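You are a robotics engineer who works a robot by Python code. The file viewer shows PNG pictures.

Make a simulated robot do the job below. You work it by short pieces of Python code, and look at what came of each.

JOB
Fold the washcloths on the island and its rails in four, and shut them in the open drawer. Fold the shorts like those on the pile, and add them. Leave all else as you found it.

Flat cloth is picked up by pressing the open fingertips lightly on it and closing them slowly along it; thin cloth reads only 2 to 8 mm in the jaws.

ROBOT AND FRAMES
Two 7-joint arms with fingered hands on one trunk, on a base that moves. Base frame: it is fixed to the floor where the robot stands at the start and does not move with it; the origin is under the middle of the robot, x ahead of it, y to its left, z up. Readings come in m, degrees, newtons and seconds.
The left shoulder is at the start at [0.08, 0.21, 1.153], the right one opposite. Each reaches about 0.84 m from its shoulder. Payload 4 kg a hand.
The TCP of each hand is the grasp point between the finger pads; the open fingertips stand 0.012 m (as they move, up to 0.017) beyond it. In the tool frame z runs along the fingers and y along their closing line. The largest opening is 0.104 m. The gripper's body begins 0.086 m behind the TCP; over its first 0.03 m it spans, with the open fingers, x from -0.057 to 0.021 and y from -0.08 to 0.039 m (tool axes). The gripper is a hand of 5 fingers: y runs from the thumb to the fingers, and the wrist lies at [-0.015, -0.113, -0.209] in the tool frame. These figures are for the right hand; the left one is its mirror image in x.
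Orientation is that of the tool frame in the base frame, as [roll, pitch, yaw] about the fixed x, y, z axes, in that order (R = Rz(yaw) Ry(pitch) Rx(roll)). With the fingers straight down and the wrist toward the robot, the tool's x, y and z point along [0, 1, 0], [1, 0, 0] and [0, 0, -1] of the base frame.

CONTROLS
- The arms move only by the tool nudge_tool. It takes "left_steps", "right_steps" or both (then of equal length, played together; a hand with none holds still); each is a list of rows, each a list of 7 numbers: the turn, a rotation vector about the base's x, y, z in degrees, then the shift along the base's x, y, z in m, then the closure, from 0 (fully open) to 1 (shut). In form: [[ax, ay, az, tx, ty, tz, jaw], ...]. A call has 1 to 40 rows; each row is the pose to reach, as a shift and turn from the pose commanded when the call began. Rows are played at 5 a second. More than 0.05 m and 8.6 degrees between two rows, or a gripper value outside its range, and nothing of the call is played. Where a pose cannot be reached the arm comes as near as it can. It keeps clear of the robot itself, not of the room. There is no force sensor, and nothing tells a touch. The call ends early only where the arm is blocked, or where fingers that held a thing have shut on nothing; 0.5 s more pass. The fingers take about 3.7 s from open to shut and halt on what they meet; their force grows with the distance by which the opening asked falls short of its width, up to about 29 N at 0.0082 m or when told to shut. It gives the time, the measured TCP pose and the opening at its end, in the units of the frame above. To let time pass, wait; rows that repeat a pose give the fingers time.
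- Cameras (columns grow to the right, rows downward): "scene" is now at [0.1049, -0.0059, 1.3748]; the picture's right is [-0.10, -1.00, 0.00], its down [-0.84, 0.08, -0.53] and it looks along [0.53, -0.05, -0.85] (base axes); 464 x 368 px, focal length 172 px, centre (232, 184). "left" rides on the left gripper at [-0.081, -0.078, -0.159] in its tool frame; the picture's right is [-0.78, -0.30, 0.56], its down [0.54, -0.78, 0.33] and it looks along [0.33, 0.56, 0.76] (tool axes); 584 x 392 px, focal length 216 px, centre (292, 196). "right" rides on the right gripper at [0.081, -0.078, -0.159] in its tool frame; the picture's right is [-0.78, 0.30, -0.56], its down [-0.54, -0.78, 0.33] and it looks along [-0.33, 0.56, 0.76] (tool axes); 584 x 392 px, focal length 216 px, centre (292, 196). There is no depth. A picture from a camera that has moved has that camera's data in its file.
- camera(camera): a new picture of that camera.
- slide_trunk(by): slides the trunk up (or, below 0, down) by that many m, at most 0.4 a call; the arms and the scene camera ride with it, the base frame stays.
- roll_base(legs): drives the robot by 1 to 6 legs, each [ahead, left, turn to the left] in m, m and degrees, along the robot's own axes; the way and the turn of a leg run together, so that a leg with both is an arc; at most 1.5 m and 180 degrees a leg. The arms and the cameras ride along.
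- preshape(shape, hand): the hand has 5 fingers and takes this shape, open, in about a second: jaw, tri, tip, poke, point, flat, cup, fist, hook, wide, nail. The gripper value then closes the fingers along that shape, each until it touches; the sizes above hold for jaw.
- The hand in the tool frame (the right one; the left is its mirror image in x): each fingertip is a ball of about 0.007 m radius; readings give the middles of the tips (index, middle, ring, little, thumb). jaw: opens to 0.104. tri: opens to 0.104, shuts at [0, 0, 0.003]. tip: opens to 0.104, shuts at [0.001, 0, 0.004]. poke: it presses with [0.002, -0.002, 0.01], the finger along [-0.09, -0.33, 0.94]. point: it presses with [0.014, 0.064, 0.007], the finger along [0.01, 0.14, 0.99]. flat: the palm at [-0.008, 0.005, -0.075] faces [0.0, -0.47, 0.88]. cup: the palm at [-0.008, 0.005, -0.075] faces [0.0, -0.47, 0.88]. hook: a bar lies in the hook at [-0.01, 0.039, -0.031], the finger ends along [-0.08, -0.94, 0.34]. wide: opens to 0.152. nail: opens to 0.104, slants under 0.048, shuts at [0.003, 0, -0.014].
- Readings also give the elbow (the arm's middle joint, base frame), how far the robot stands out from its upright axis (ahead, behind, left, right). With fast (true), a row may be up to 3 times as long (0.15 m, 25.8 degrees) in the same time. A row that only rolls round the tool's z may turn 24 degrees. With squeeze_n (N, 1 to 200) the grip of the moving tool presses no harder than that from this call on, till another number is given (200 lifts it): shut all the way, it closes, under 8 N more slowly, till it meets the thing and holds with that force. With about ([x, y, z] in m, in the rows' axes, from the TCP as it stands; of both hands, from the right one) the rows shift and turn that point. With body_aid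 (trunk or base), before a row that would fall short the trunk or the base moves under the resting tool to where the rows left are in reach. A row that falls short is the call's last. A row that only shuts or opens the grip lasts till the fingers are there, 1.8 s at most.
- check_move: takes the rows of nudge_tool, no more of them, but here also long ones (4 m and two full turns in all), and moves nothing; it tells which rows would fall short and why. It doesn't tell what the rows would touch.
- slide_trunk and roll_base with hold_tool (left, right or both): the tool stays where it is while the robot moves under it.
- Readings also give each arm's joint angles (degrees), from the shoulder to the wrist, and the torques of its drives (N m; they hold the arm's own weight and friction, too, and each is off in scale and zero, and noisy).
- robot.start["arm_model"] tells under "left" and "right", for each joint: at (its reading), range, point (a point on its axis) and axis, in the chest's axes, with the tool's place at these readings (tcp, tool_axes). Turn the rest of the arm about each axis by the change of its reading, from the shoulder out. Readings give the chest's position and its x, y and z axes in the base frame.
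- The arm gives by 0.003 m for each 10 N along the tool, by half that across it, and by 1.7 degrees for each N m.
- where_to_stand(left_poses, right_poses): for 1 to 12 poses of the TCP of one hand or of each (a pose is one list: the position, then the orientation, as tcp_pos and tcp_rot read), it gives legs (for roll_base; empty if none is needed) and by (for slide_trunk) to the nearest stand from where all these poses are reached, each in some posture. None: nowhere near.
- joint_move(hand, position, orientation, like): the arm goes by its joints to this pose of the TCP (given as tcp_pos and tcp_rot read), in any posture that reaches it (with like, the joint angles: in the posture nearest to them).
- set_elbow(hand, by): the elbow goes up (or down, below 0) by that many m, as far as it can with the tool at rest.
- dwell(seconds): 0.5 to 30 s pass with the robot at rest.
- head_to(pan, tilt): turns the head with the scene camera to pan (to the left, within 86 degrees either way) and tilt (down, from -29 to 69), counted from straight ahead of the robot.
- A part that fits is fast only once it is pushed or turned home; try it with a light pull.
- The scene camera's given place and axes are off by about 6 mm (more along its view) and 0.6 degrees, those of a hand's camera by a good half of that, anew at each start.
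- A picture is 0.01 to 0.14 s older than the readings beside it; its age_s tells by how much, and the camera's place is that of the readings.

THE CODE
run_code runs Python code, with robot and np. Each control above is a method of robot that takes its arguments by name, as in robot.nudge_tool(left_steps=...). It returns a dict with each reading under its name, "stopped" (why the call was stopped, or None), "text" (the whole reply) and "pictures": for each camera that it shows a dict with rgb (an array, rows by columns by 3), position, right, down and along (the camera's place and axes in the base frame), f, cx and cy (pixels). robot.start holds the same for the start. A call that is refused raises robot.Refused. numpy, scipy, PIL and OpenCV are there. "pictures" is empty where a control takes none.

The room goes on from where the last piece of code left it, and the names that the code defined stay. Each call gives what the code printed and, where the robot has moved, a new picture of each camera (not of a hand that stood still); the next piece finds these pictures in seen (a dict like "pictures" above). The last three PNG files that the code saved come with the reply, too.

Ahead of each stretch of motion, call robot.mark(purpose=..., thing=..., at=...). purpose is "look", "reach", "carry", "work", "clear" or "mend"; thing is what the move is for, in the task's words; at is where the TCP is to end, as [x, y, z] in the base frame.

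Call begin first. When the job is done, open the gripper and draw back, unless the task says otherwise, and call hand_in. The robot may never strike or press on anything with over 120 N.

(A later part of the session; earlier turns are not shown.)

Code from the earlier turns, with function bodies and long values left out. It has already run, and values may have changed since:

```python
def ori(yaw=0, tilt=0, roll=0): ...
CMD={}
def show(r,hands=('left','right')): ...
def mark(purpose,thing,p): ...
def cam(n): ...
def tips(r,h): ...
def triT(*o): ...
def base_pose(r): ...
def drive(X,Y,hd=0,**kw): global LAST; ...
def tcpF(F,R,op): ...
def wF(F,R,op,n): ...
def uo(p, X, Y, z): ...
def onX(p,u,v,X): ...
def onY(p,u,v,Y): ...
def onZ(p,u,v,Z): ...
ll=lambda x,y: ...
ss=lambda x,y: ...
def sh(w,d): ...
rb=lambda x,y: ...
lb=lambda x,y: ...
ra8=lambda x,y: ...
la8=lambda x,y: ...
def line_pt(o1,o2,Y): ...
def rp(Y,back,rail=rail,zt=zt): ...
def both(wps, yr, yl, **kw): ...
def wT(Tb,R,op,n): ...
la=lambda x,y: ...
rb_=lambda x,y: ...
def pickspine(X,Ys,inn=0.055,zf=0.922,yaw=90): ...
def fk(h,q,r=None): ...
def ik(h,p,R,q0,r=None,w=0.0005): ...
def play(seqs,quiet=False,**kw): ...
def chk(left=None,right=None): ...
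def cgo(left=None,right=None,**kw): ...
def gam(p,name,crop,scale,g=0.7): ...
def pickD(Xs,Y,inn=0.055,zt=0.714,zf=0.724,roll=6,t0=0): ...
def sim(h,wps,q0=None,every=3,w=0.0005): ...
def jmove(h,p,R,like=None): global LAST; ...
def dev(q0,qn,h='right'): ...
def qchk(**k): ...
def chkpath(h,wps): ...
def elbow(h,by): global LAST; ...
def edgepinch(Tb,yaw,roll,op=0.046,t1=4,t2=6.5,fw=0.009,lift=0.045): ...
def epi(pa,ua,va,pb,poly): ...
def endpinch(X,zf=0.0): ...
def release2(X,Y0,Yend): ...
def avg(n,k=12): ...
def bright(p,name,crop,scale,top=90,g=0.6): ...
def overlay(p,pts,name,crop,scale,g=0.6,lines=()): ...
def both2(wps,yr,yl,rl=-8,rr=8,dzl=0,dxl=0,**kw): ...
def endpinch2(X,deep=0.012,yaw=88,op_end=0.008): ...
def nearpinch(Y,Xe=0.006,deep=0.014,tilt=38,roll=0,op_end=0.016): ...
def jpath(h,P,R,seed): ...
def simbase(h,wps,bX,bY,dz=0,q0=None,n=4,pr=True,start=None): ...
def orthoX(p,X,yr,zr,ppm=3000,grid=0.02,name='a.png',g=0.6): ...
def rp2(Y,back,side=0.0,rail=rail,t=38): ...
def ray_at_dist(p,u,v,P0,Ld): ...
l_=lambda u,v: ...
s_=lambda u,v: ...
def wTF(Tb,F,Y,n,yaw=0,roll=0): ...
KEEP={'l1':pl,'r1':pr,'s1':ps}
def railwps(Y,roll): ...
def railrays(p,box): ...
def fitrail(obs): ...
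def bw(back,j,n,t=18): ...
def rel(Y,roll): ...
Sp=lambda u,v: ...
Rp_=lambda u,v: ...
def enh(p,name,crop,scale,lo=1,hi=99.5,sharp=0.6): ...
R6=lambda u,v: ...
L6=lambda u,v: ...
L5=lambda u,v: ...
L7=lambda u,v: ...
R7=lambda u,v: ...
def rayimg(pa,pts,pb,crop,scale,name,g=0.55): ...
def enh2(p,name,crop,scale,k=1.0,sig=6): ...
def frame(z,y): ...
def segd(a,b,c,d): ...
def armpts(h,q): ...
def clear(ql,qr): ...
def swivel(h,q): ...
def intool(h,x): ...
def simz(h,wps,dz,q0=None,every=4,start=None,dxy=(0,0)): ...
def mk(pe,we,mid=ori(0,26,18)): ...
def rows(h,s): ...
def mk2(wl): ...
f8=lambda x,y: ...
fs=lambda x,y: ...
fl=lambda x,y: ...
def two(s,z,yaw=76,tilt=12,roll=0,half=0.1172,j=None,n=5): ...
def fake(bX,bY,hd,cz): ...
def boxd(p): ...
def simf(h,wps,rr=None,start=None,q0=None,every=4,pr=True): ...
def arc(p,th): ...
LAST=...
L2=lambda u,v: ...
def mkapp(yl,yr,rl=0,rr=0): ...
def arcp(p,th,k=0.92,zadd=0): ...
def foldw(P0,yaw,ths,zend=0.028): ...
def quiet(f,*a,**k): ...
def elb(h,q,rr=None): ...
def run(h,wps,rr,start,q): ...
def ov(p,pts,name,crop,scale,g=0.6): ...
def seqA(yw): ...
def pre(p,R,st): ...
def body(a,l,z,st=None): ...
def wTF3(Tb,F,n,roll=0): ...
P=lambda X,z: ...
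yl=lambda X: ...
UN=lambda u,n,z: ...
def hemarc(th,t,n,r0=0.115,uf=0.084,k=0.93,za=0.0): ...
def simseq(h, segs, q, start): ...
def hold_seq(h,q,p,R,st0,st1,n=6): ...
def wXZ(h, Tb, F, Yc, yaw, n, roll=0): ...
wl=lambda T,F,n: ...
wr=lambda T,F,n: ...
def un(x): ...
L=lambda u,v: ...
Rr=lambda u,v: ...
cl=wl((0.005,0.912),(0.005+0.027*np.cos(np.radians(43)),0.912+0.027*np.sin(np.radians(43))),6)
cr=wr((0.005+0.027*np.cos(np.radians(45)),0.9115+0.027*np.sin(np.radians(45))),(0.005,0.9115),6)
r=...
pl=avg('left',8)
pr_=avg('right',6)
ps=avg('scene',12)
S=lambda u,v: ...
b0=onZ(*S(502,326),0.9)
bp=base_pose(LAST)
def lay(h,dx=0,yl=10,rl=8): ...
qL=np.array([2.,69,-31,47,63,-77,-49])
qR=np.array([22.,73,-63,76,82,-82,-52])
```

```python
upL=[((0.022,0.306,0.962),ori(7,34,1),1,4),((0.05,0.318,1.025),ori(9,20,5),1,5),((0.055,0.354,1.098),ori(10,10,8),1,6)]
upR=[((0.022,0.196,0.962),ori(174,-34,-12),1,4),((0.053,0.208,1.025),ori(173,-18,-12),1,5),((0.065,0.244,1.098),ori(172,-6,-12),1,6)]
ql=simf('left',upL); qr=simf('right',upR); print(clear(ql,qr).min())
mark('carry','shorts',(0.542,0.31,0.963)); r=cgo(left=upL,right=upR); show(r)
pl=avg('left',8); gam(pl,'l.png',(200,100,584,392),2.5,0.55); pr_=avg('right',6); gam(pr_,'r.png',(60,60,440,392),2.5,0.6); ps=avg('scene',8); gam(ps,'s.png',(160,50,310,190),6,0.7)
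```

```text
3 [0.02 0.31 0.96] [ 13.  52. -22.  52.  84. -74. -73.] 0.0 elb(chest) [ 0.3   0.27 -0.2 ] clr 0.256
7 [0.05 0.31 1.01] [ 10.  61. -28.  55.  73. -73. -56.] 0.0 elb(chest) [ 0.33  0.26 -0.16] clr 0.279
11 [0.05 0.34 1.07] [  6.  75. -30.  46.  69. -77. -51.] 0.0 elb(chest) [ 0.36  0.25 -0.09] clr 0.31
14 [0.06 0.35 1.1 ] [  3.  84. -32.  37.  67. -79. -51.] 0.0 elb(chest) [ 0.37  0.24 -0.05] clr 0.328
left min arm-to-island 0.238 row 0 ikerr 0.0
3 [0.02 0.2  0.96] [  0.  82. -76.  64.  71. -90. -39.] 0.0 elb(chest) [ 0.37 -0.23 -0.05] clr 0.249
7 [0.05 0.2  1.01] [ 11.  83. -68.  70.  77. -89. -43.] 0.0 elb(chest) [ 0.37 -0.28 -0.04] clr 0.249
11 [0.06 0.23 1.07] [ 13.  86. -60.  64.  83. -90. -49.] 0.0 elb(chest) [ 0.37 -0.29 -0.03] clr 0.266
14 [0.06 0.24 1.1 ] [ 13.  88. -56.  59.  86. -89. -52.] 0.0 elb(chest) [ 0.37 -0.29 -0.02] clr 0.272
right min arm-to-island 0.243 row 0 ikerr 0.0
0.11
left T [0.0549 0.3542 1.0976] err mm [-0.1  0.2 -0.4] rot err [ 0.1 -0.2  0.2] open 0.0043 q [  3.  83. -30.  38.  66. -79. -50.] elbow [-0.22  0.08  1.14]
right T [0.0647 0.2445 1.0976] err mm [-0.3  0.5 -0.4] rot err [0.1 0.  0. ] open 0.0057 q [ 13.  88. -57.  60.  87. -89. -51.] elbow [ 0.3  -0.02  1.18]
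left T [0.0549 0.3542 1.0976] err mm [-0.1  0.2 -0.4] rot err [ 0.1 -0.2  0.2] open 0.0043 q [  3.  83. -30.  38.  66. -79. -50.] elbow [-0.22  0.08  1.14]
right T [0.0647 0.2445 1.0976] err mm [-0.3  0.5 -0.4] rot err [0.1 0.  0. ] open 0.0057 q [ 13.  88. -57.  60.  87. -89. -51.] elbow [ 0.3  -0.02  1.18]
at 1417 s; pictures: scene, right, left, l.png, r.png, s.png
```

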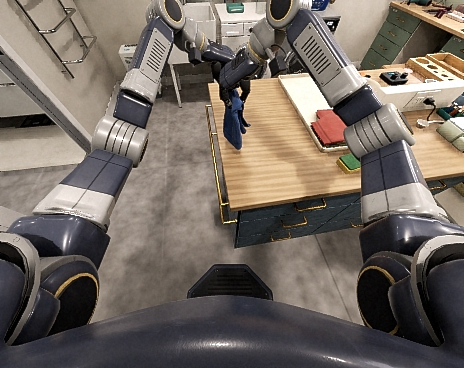

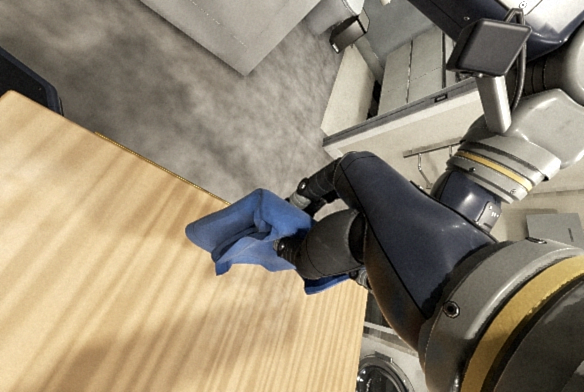

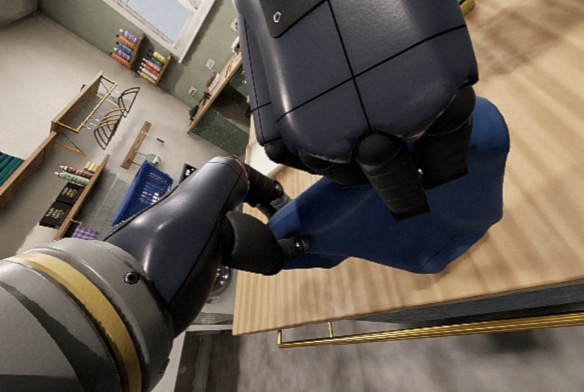

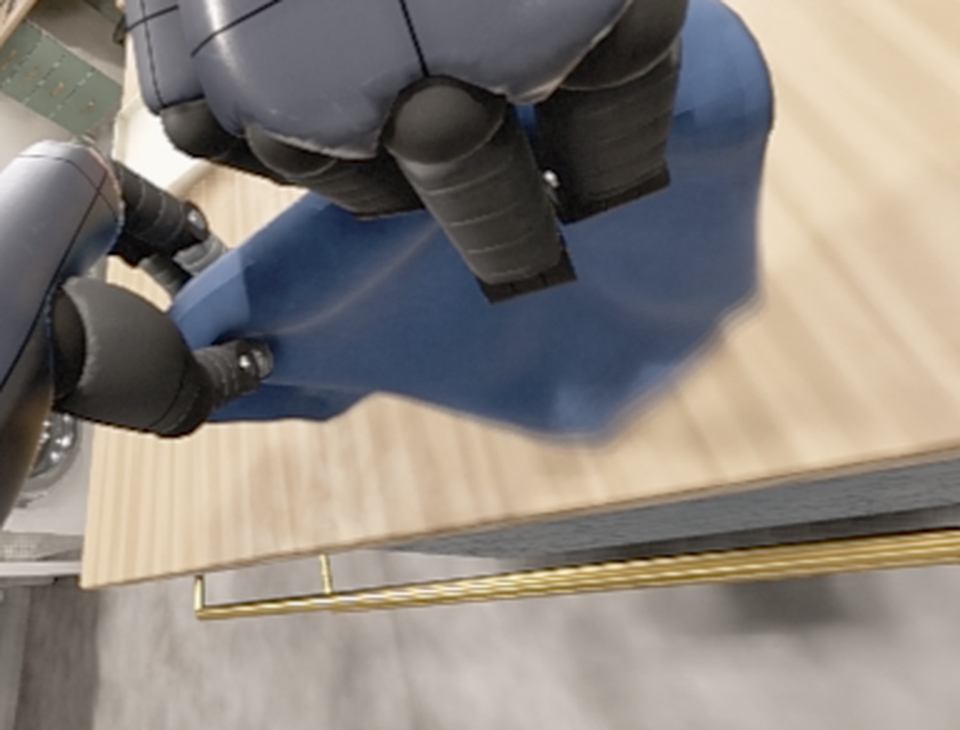

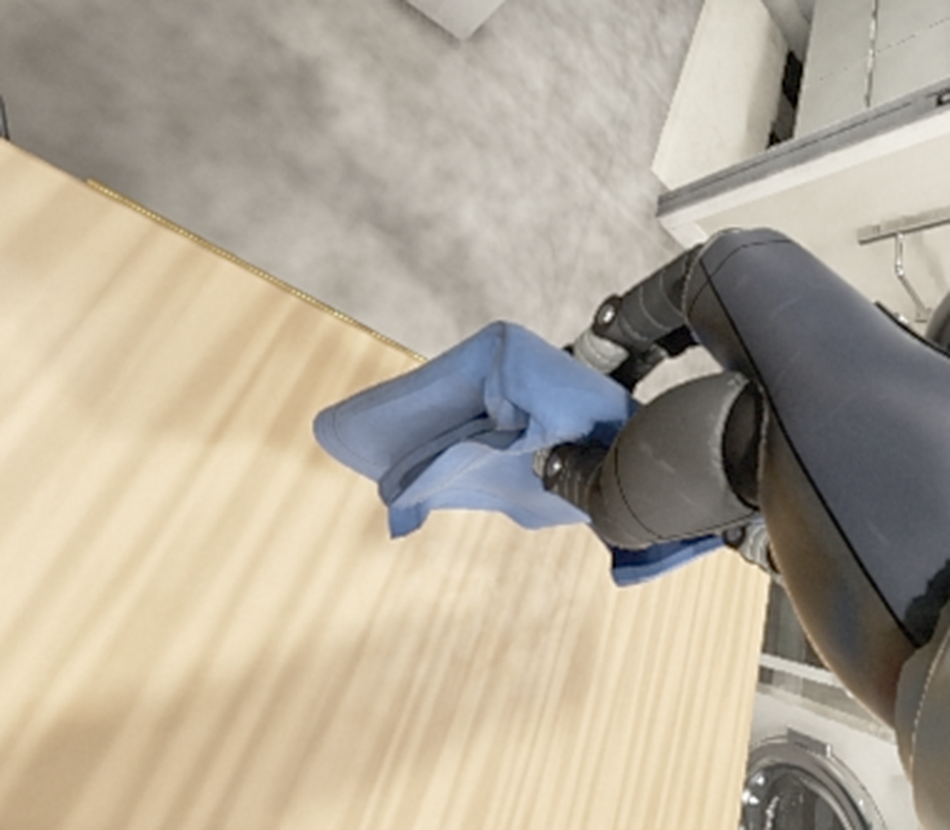

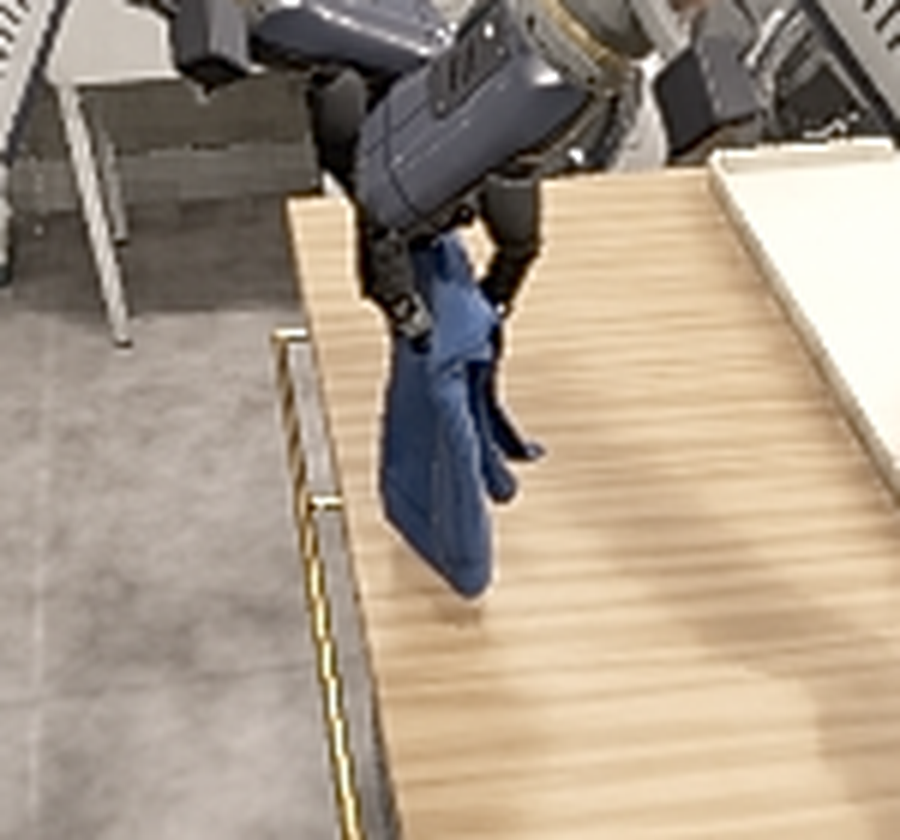

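```python
pl=avg('left',6); pr_=avg('right',6); ps=avg('scene',8)
gam(pr_,'r.png',(160,160,400,320),4,0.6); gam(ps,'s.png',(200,75,275,160),11,0.6); gam(pl,'l.png',(250,80,530,300),3.4,0.5)
Rr=lambda u,v:(pr_,60+u/2.5,60+v/2.5); S=lambda u,v:(ps,160+u/6,50+v/6)
print('band fold',triT(Rr(316,430),S(472,597))); print('outer leg inner hem',triT(Rr(395,538),S(543,453))); print('inner leg inner hem',triT(Rr(385,500),S(503,500))); print('fold inner end',triT(Rr(500,322),S(440,365)))
print(LAST['left_opening'],LAST['right_opening'])
```

```text
band fold (array([0.071, 0.208, 0.942]), [0.0049, 0.0049])
outer leg inner hem (array([0.11 , 0.229, 1.03 ]), [0.0026, 0.0026])
inner leg inner hem (array([0.094, 0.238, 0.989]), [0.0051, 0.0051])
fold inner end (array([0.046, 0.195, 1.114]), [0.0039, 0.0039])
0.0043 0.0057
at 1417 s; pictures: r.png, s.png, l.png
```

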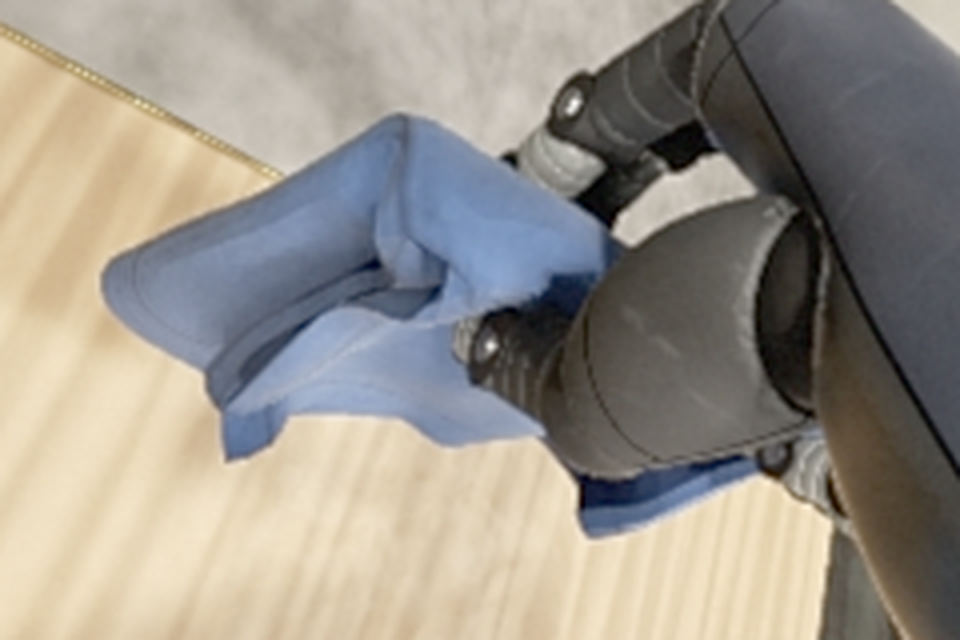

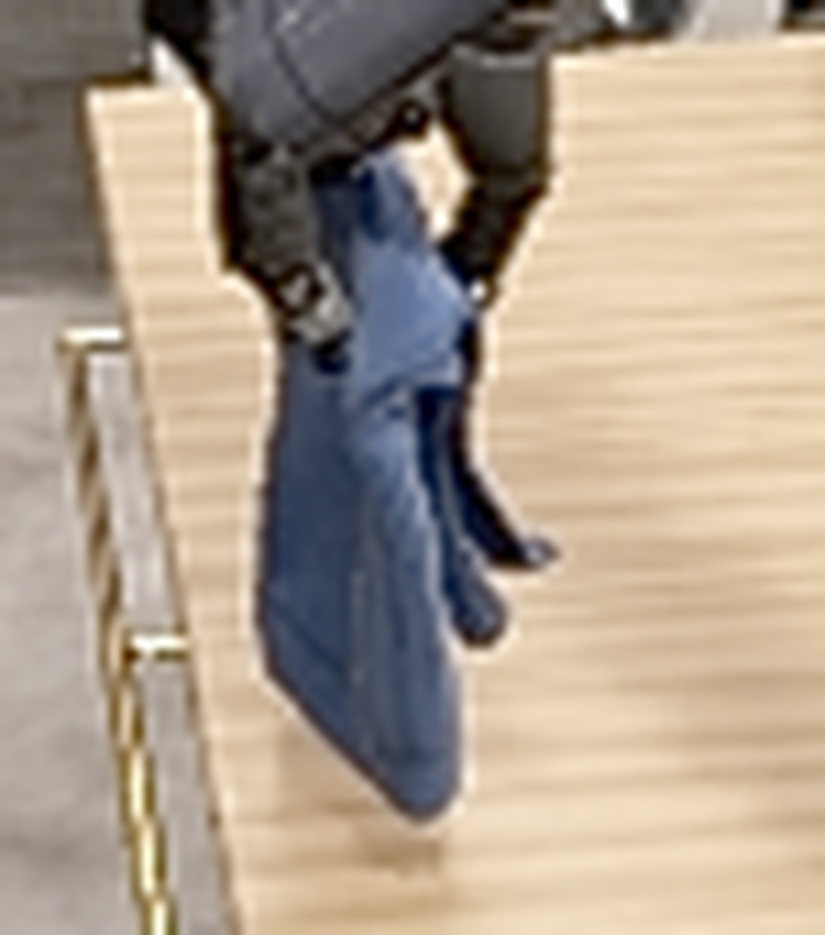

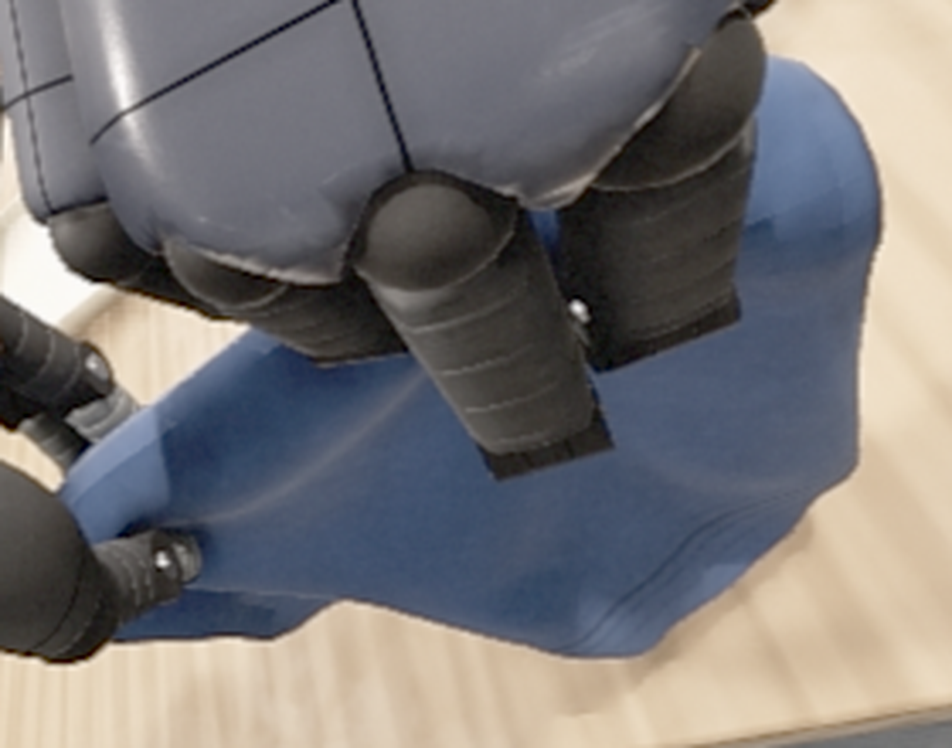

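```python
SP=(0.475,-0.32,74)
LAYP=[(0.405,1.07,-3,10,4),(0.43,1.043,-14,22,3),(0.46,1.018,-18,28,3),(0.50,0.992,-18,28,4),(0.535,0.973,-17,28,3),(0.553,0.965,-16,28,3)]
layL=[((x-0.005,0.357,z),ori(10,tl_,8),1,n) for x,z,tl_,tr_,n in LAYP]; layR=[((x+0.005,0.247,z),ori(172,tr_,-12),1,n) for x,z,tl_,tr_,n in LAYP]
bp=base_pose(LAST); SR=(bp[0]+0.325,bp[1]+0.003,bp[2]); qq={}
for h,w in (('left',layL),('right',layR)):
    p0=CMD[h][0]+[0.325,0.003,0]; q=hold_seq(h,np.array(LAST[h+'_joint angles']),p0,CMD[h][1],SR+(1.195,),SP+(1.195,))
    qq[h]=simseq(h,[(SP+(1.195,),w)],q,(p0,CMD[h][1],1))
print(clear(qq['left'],qq['right']))
```

```text
hold left [ 34.  74. -24.  56.  71. -98. -59.] 0.0
left (0.475, -0.32, 74, 1.195) err 0.0 clr 0.203
    [0.4   0.357 1.07 ] [ 30.  77. -31.  54.  64. -99. -56.] [ 0.32  0.36 -0.08]
    [0.425 0.357 1.043] [ 24.  79. -38.  50.  58. -99. -54.] [ 0.34  0.34 -0.07]
    [0.455 0.357 1.018] [ 19.  78. -41.  47.  56. -96. -52.] [ 0.35  0.31 -0.07]
    [0.495 0.357 0.992] [ 14.  77. -43.  44.  54. -92. -50.] [ 0.35  0.29 -0.08]
    [0.53  0.357 0.973] [ 10.  76. -43.  40.  54. -87. -49.] [ 0.36  0.27 -0.08]
    [0.548 0.357 0.965] [  7.  76. -43.  38.  53. -85. -49.] [ 0.36  0.26 -0.08]
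hold right [-26.  95. -63.  32.  82. -79. -46.] 0.0
right (0.475, -0.32, 74, 1.195) err 0.0 clr 0.139
    [0.41  0.247 1.07 ] [-11.  82. -57.  52.  85. -68. -46.] [ 0.37 -0.17 -0.05]
    [0.435 0.247 1.043] [ -3.  70. -52.  60.  89. -61. -54.] [ 0.36 -0.21 -0.11]
    [0.465 0.247 1.018] [  2.  63. -50.  62.  93. -60. -62.] [ 0.34 -0.24 -0.15]
    [0.505 0.247 0.992] [  6.  60. -49.  62.  95. -63. -68.] [ 0.33 -0.25 -0.16]
    [0.54  0.247 0.973] [ 10.  57. -48.  60.  96. -66. -74.] [ 0.32 -0.27 -0.17]
    [0.558 0.247 0.965] [ 12.  57. -48.  59.  97. -67. -76.] [ 0.31 -0.27 -0.17]
[[0.42 0.43 0.31 0.35]
 [0.53 0.31 0.23 0.3 ]
 [0.53 0.27 0.11 0.27]
 [0.46 0.23 0.15 0.21]]
at 1417 s; pictures: none, as the robot has not moved
```

```python
drive(*SR); show(LAST)
drive(*SP,hold_tool='both')
for h in ('left','right'): CMD[h]=(CMD[h][0],CMD[h][1],1.0)
show(LAST)
pl=avg('left',6); pr_=avg('right',6); ps=avg('scene',8); gam(pl,'l.png',(200,60,584,392),2.5,0.6); gam(pr_,'r.png',(0,60,440,392),2.2,0.7); gam(ps,'s.png',(130,50,310,200),5.3,0.8)
```

```text
base [ 0.275 -0.325 80.6  ] None
left T [0.3795 0.3569 1.0978] err mm [0. 0. 0.] rot err [0. 0. 0.] open 0.0043 q [  3.  83. -30.  38.  66. -79. -50.] elbow [0.11 0.08 1.14]
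right T [0.3893 0.247  1.0979] err mm [0. 0. 0.] rot err [0. 0. 0.] open 0.0057 q [ 14.  88. -57.  60.  87. -89. -51.] elbow [ 0.63 -0.01  1.18]
base [ 0.477 -0.323 73.8  ] None
left T [0.3766 0.3561 1.0974] err mm [0. 0. 0.] rot err [0. 0. 0.] open 0.0043 q [ 34.  74. -22.  56.  70. -98. -59.] elbow [0.2  0.08 1.1 ]
right T [0.3862 0.2473 1.0979] err mm [0. 0. 0.] rot err [0. 0. 0.] open 0.0057 q [-26.  95. -60.  31.  80. -79. -47.] elbow [ 0.66 -0.01  1.21]
at 1426 s; pictures: scene, right, left, l.png, r.png, s.png
```

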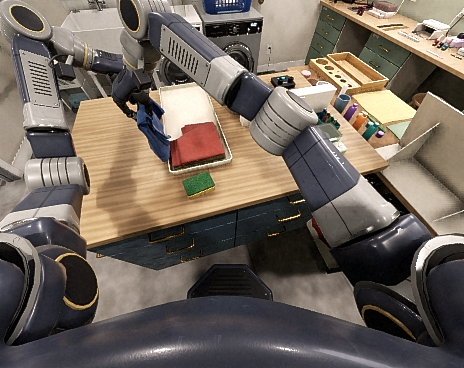

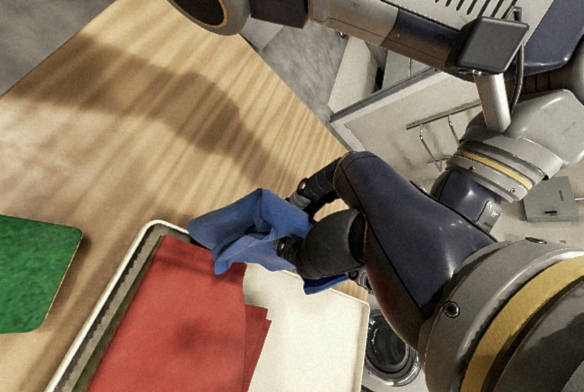

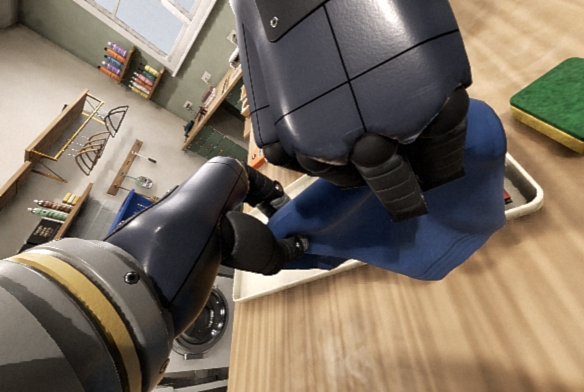

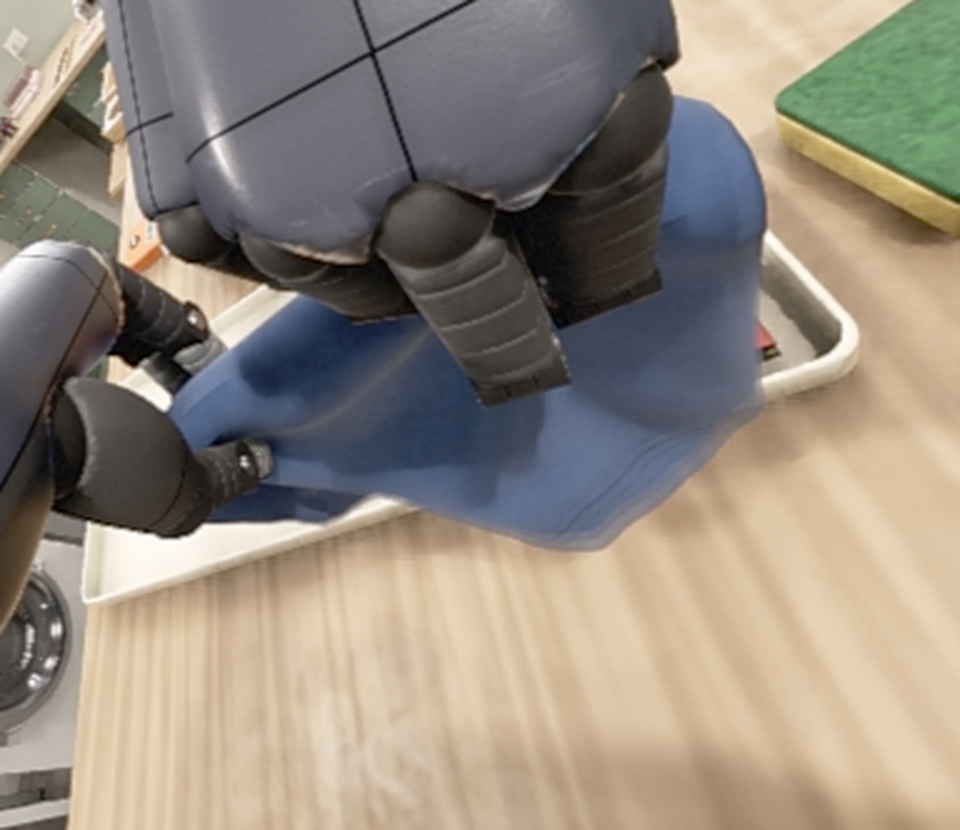

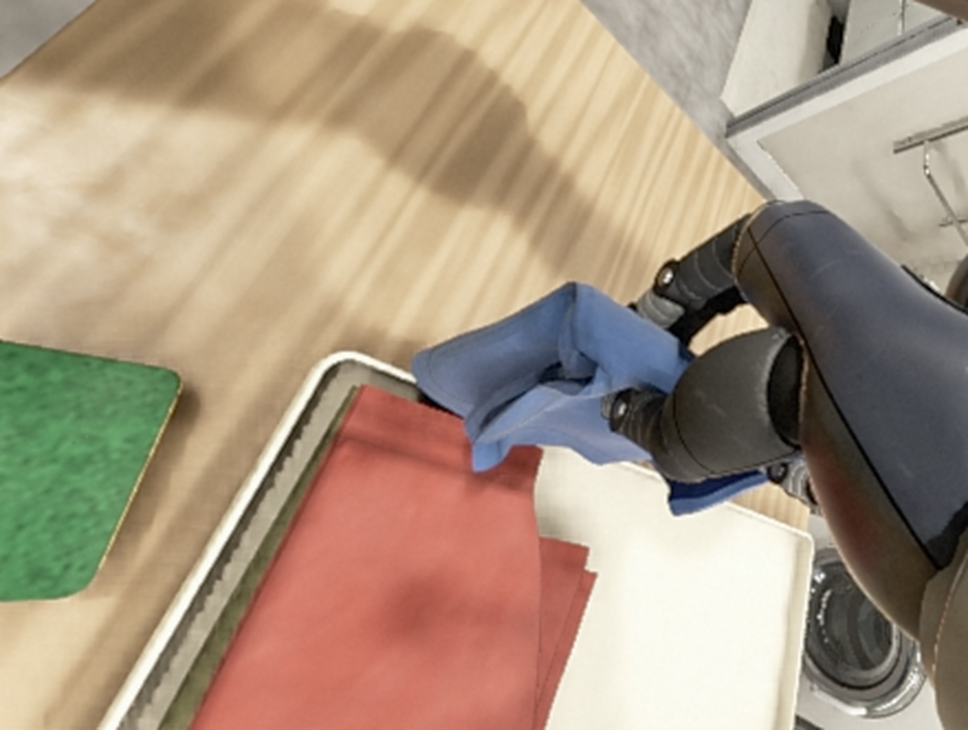

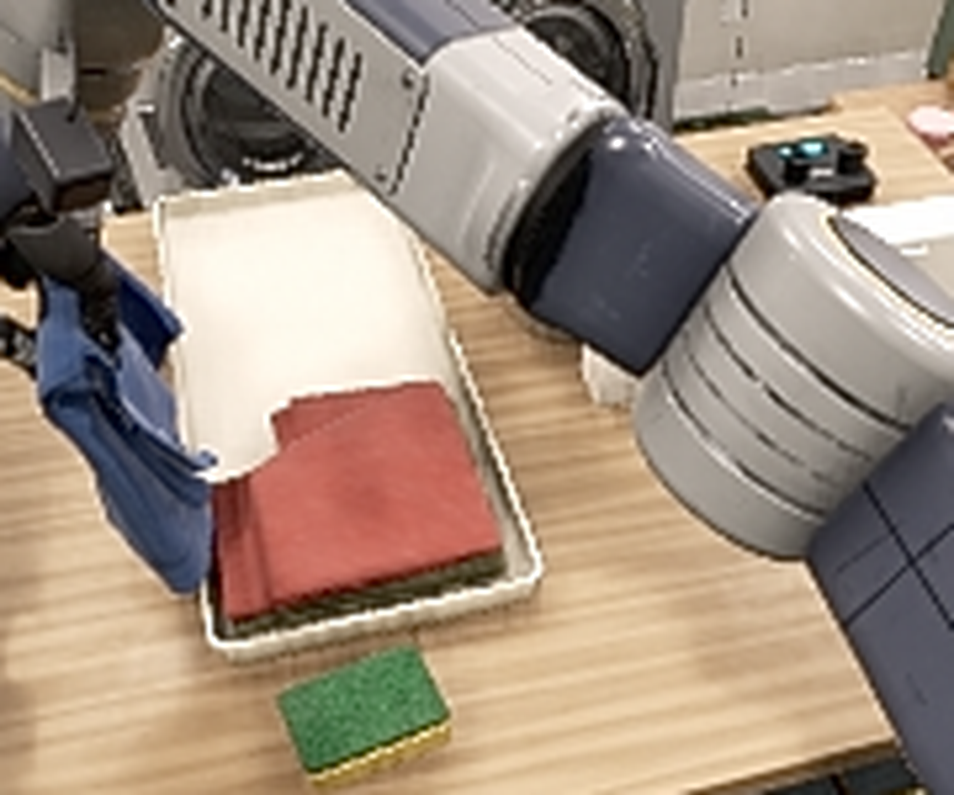

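```python
Rr=lambda u,v:(pr_,u/2.2,60+v/2.2); S=lambda u,v:(ps,130+u/5.3,50+v/5.3)
a,e=triT(Rr(362,386),S(229,618)); print('red band fold corner',a,e)
print('red band outer',triT(Rr(541,449),S(211,482))); print('red hem',triT(Rr(587,546),S(271,412)),triT(Rr(597,574),S(288,400)))
print('tray corner',triT(Rr(335,357),S(216,648)))
for z in (a[2],): 
    print('centre fold R',[onZ(*Rr(*uv),z).round(3) for uv in [(362,386),(280,555),(190,728)]]); print('scene',[onZ(*S(*uv),z).round(3) for uv in [(229,618),(502,543),(443,382),(211,482)]])
print('blue band corner',triT(Rr(413,365),S(186,590)))
KEEP['pile_before']=(ps,pr_)
```

```text
red band fold corner [0.41  0.186 0.945] [0.0003, 0.0003]
red band outer (array([0.411, 0.299, 0.957]), [0.0019, 0.0019])
red hem (array([0.46 , 0.365, 0.952]), [0.0027, 0.0027]) (array([0.475, 0.389, 0.942]), [0.001, 0.001])
tray corner (array([0.4  , 0.168, 0.94 ]), [0.0013, 0.0013])
centre fold R [array([0.411, 0.186, 0.945]), array([0.494, 0.191, 0.945]), array([0.561, 0.192, 0.945])]
scene [array([0.41 , 0.186, 0.945]), array([0.597, 0.2  , 0.945]), array([0.595, 0.374, 0.945]), array([0.41 , 0.314, 0.945])]
blue band corner (array([0.391, 0.2  , 0.964]), [0.0015, 0.0015])
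at 1426 s; pictures: none, as the robot has not moved
```

```python
LAYP=[(0.405,1.074,-3,10,4),(0.43,1.047,-14,22,3),(0.46,1.022,-18,28,3),(0.50,0.997,-18,28,4),(0.53,0.979,-17,28,3),(0.548,0.969,-16,28,3)]
layL=[((x-0.005,0.350,z),ori(10,tl_,8),1,n) for x,z,tl_,tr_,n in LAYP]; layR=[((x+0.005,0.240,z),ori(172,tr_,-12),1,n) for x,z,tl_,tr_,n in LAYP]
mark('carry','shorts',(0.548,0.295,0.969))
r=cgo(left=layL[:4],right=layR[:4]); show(r)
pl=avg('left',6); pr_=avg('right',6); ps=avg('scene',8); gam(pl,'l.png',(200,60,584,392),2.5,0.6); gam(pr_,'r.png',(40,80,440,392),2.4,0.7); gam(ps,'s.png',(130,70,290,200),6,0.8)
```

```text
left T [0.496  0.3496 0.9978] err mm [ 1.  -0.4  0.8] rot err [ 0.2 -0.1 -0. ] open 0.0043 q [ 14.  76. -40.  46.  52. -93. -49.] elbow [0.3  0.1  1.11]
right T [0.507  0.2397 0.9976] err mm [ 2.  -0.3  0.6] rot err [-0.  -0.1  0.1] open 0.006 q [  6.  58. -46.  64.  92. -65. -67.] elbow [ 0.81 -0.08  1.03]
left T [0.496  0.3496 0.9978] err mm [ 1.  -0.4  0.8] rot err [ 0.2 -0.1 -0. ] open 0.0043 q [ 14.  76. -40.  46.  52. -93. -49.] elbow [0.3  0.1  1.11]
right T [0.507  0.2397 0.9976] err mm [ 2.  -0.3  0.6] rot err [-0.  -0.1  0.1] open 0.006 q [  6.  58. -46.  64.  92. -65. -67.] elbow [ 0.81 -0.08  1.03]
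at 1430 s; pictures: scene, right, left, l.png, r.png, s.png
```

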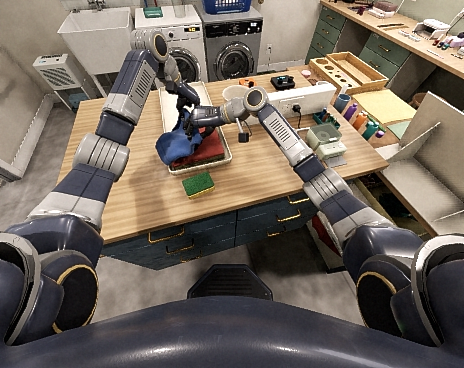

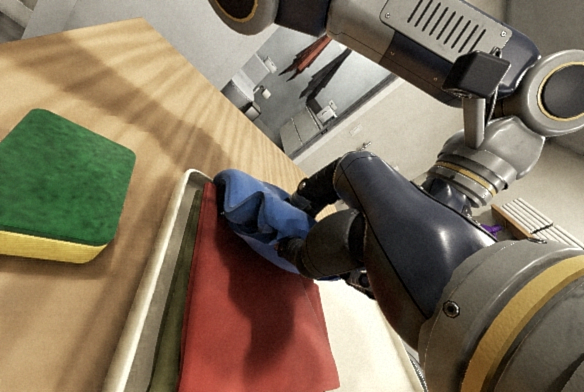

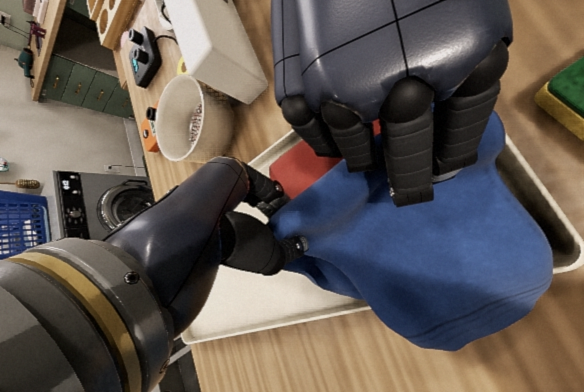

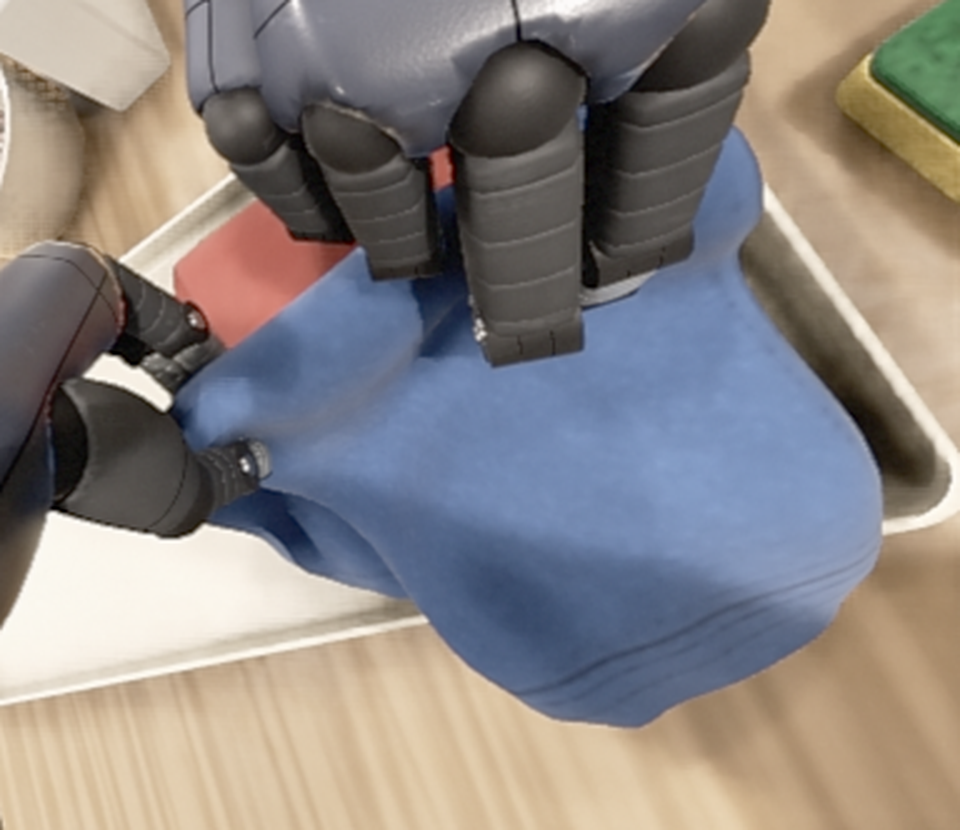

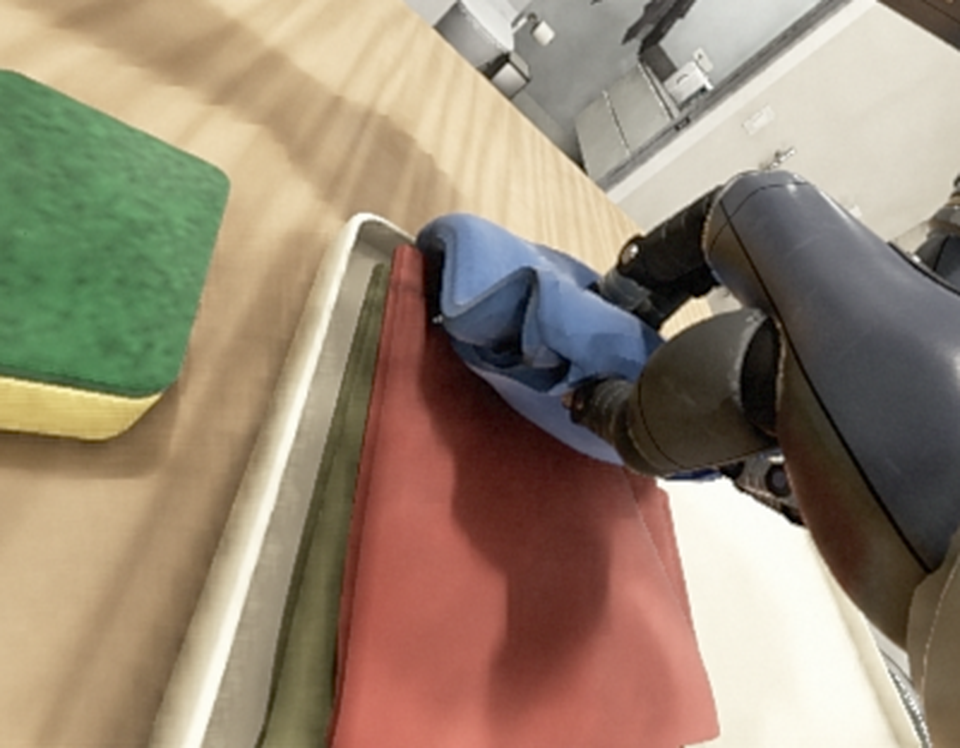

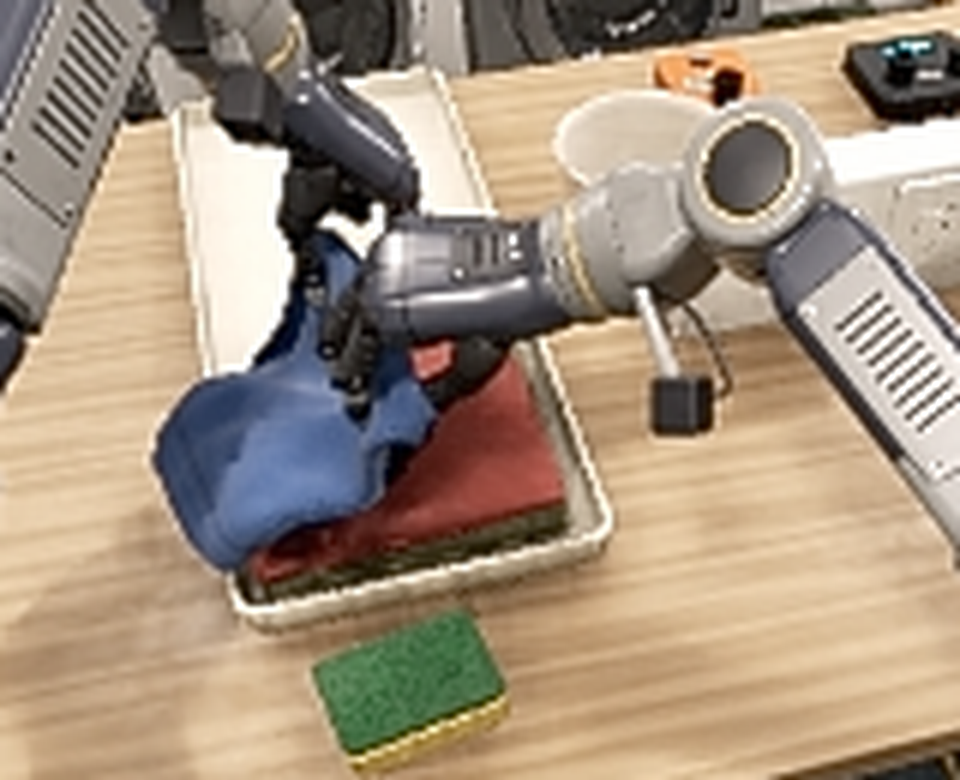

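```python
r=cgo(left=layL[4:],right=layR[4:]); show(r)
pl=avg('left',6); pr_=avg('right',6); ps=avg('scene',8); gam(pl,'l.png',(200,60,584,392),2.5,0.6); gam(pr_,'r.png',(100,120,400,392),3.2,0.7); gam(ps,'s.png',(130,70,290,200),6,0.8)
```

```text
left T [0.5443 0.3493 0.9695] err mm [ 1.3 -0.7  0.5] rot err [0.2 0.4 0.1] open 0.0043 q [  8.  75. -40.  41.  51. -87. -48.] elbow [0.32 0.1  1.1 ]
right T [0.5553 0.2395 0.9695] err mm [ 2.3 -0.5  0.5] rot err [ 0.  -0.   0.1] open 0.006 q [ 11.  56. -46.  61.  95. -68. -75.] elbow [ 0.82 -0.1   1.02]
left T [0.5443 0.3493 0.9695] err mm [ 1.3 -0.7  0.5] rot err [0.2 0.4 0.1] open 0.0043 q [  8.  75. -40.  41.  51. -87. -48.] elbow [0.32 0.1  1.1 ]
right T [0.5553 0.2395 0.9695] err mm [ 2.3 -0.5  0.5] rot err [ 0.  -0.   0.1] open 0.006 q [ 11.  56. -46.  61.  95. -68. -75.] elbow [ 0.82 -0.1   1.02]
at 1431 s; pictures: scene, right, left, l.png, r.png, s.png
```

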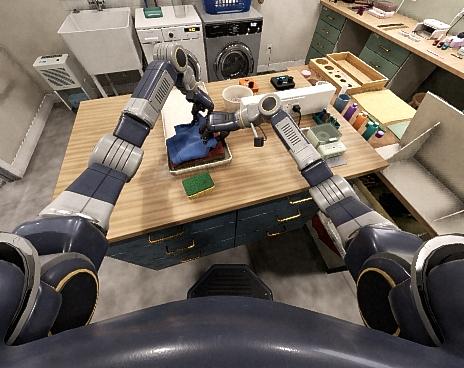

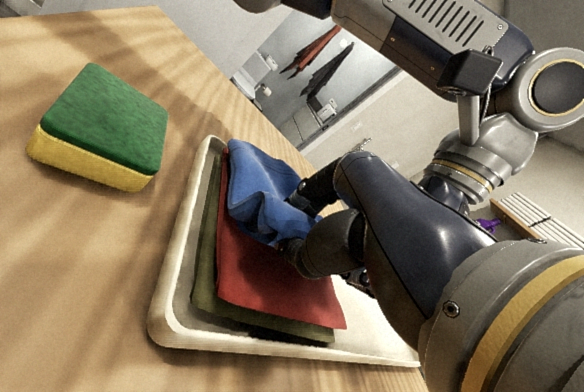

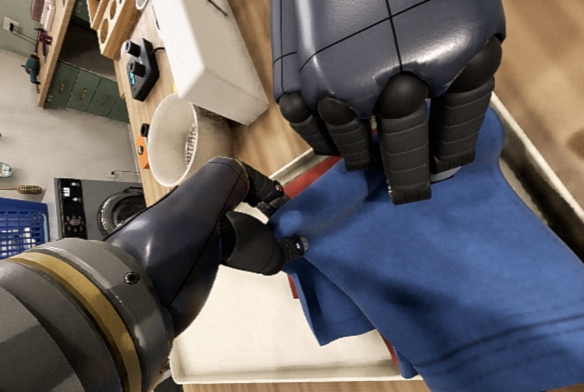

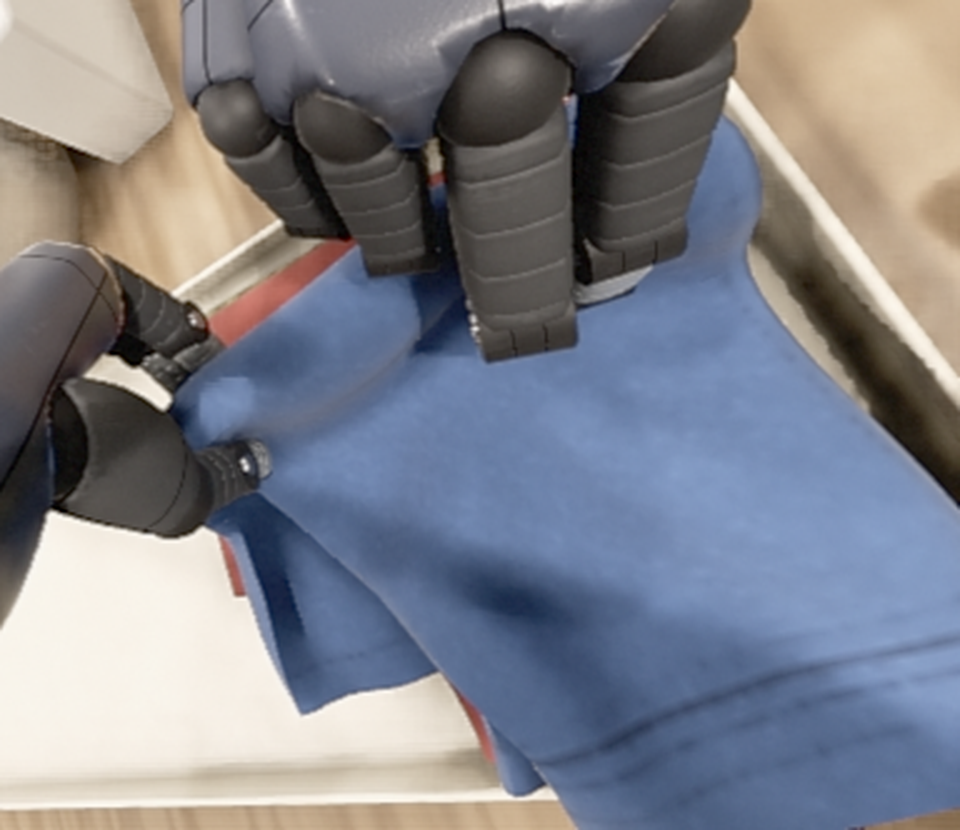

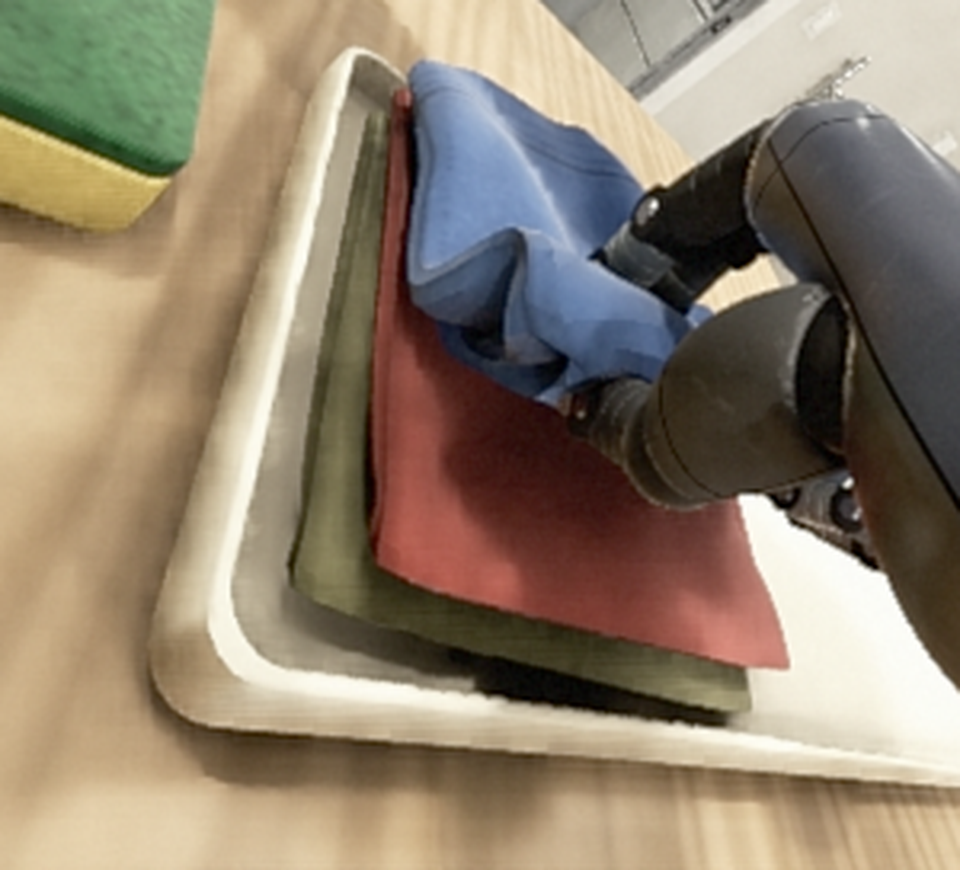

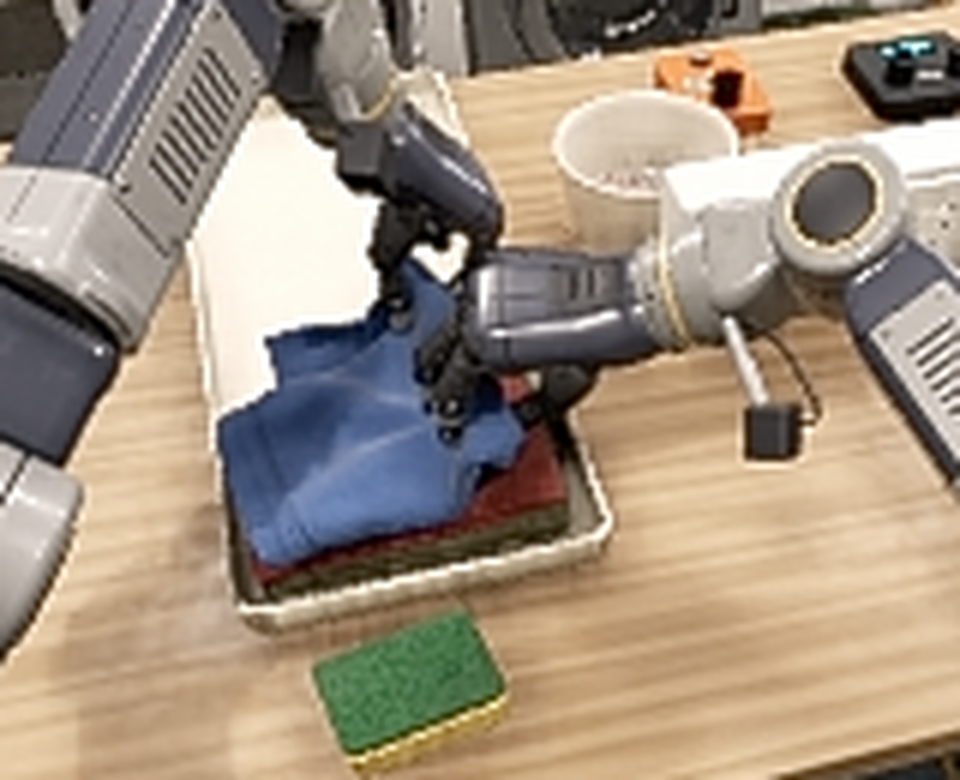

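```python
Rr=lambda u,v:(pr_,100+u/3.2,120+v/3.2); S=lambda u,v:(ps,130+u/6,70+v/6); L=lambda u,v:(pl,200+u/2.5,60+v/2.5)
print('blue band fold corner',triT(Rr(418,66),S(268,562)),'red',triT(Rr(400,92),S(258,585)))
print('red far corner',triT(Rr(378,562),S(568,500)))
print('blue band outer',triT(L(580,829),S(220,420)),'lower',onZ(*L(520,795),0.945).round(3),'hem corner',triT(L(303,712),S(268,340)))
print('red hem',onZ(*L(235,596),0.935).round(3),'red band outer',onZ(*L(492,760),0.94).round(3))
print('fold inner end',triT(Rr(520,230),S(478,465)))
for h in ('left','right'): print(tips(r,h).round(3)[[0,1,4]])
```

```text
blue band fold corner (array([0.419, 0.189, 0.948]), [0.0047, 0.0047]) red (array([0.407, 0.194, 0.927]), [0.0029, 0.0029])
red far corner (array([0.6  , 0.203, 0.93 ]), [0.004, 0.004])
blue band outer (array([0.409, 0.3  , 0.958]), [0.0069, 0.0069]) lower [0.417 0.313 0.945] hem corner (array([0.443, 0.379, 0.949]), [0.0049, 0.0049])
red hem [0.488 0.399 0.935] red band outer [0.424 0.319 0.94 ]
fold inner end (array([0.546, 0.194, 0.986]), [0.0036, 0.0036])
[[0.553 0.343 0.963]
 [0.548 0.359 0.965]
 [0.534 0.348 0.97 ]]
[[0.543 0.234 0.969]
 [0.546 0.252 0.973]
 [0.562 0.239 0.964]]
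at 1431 s; pictures: none, as the robot has not moved
```

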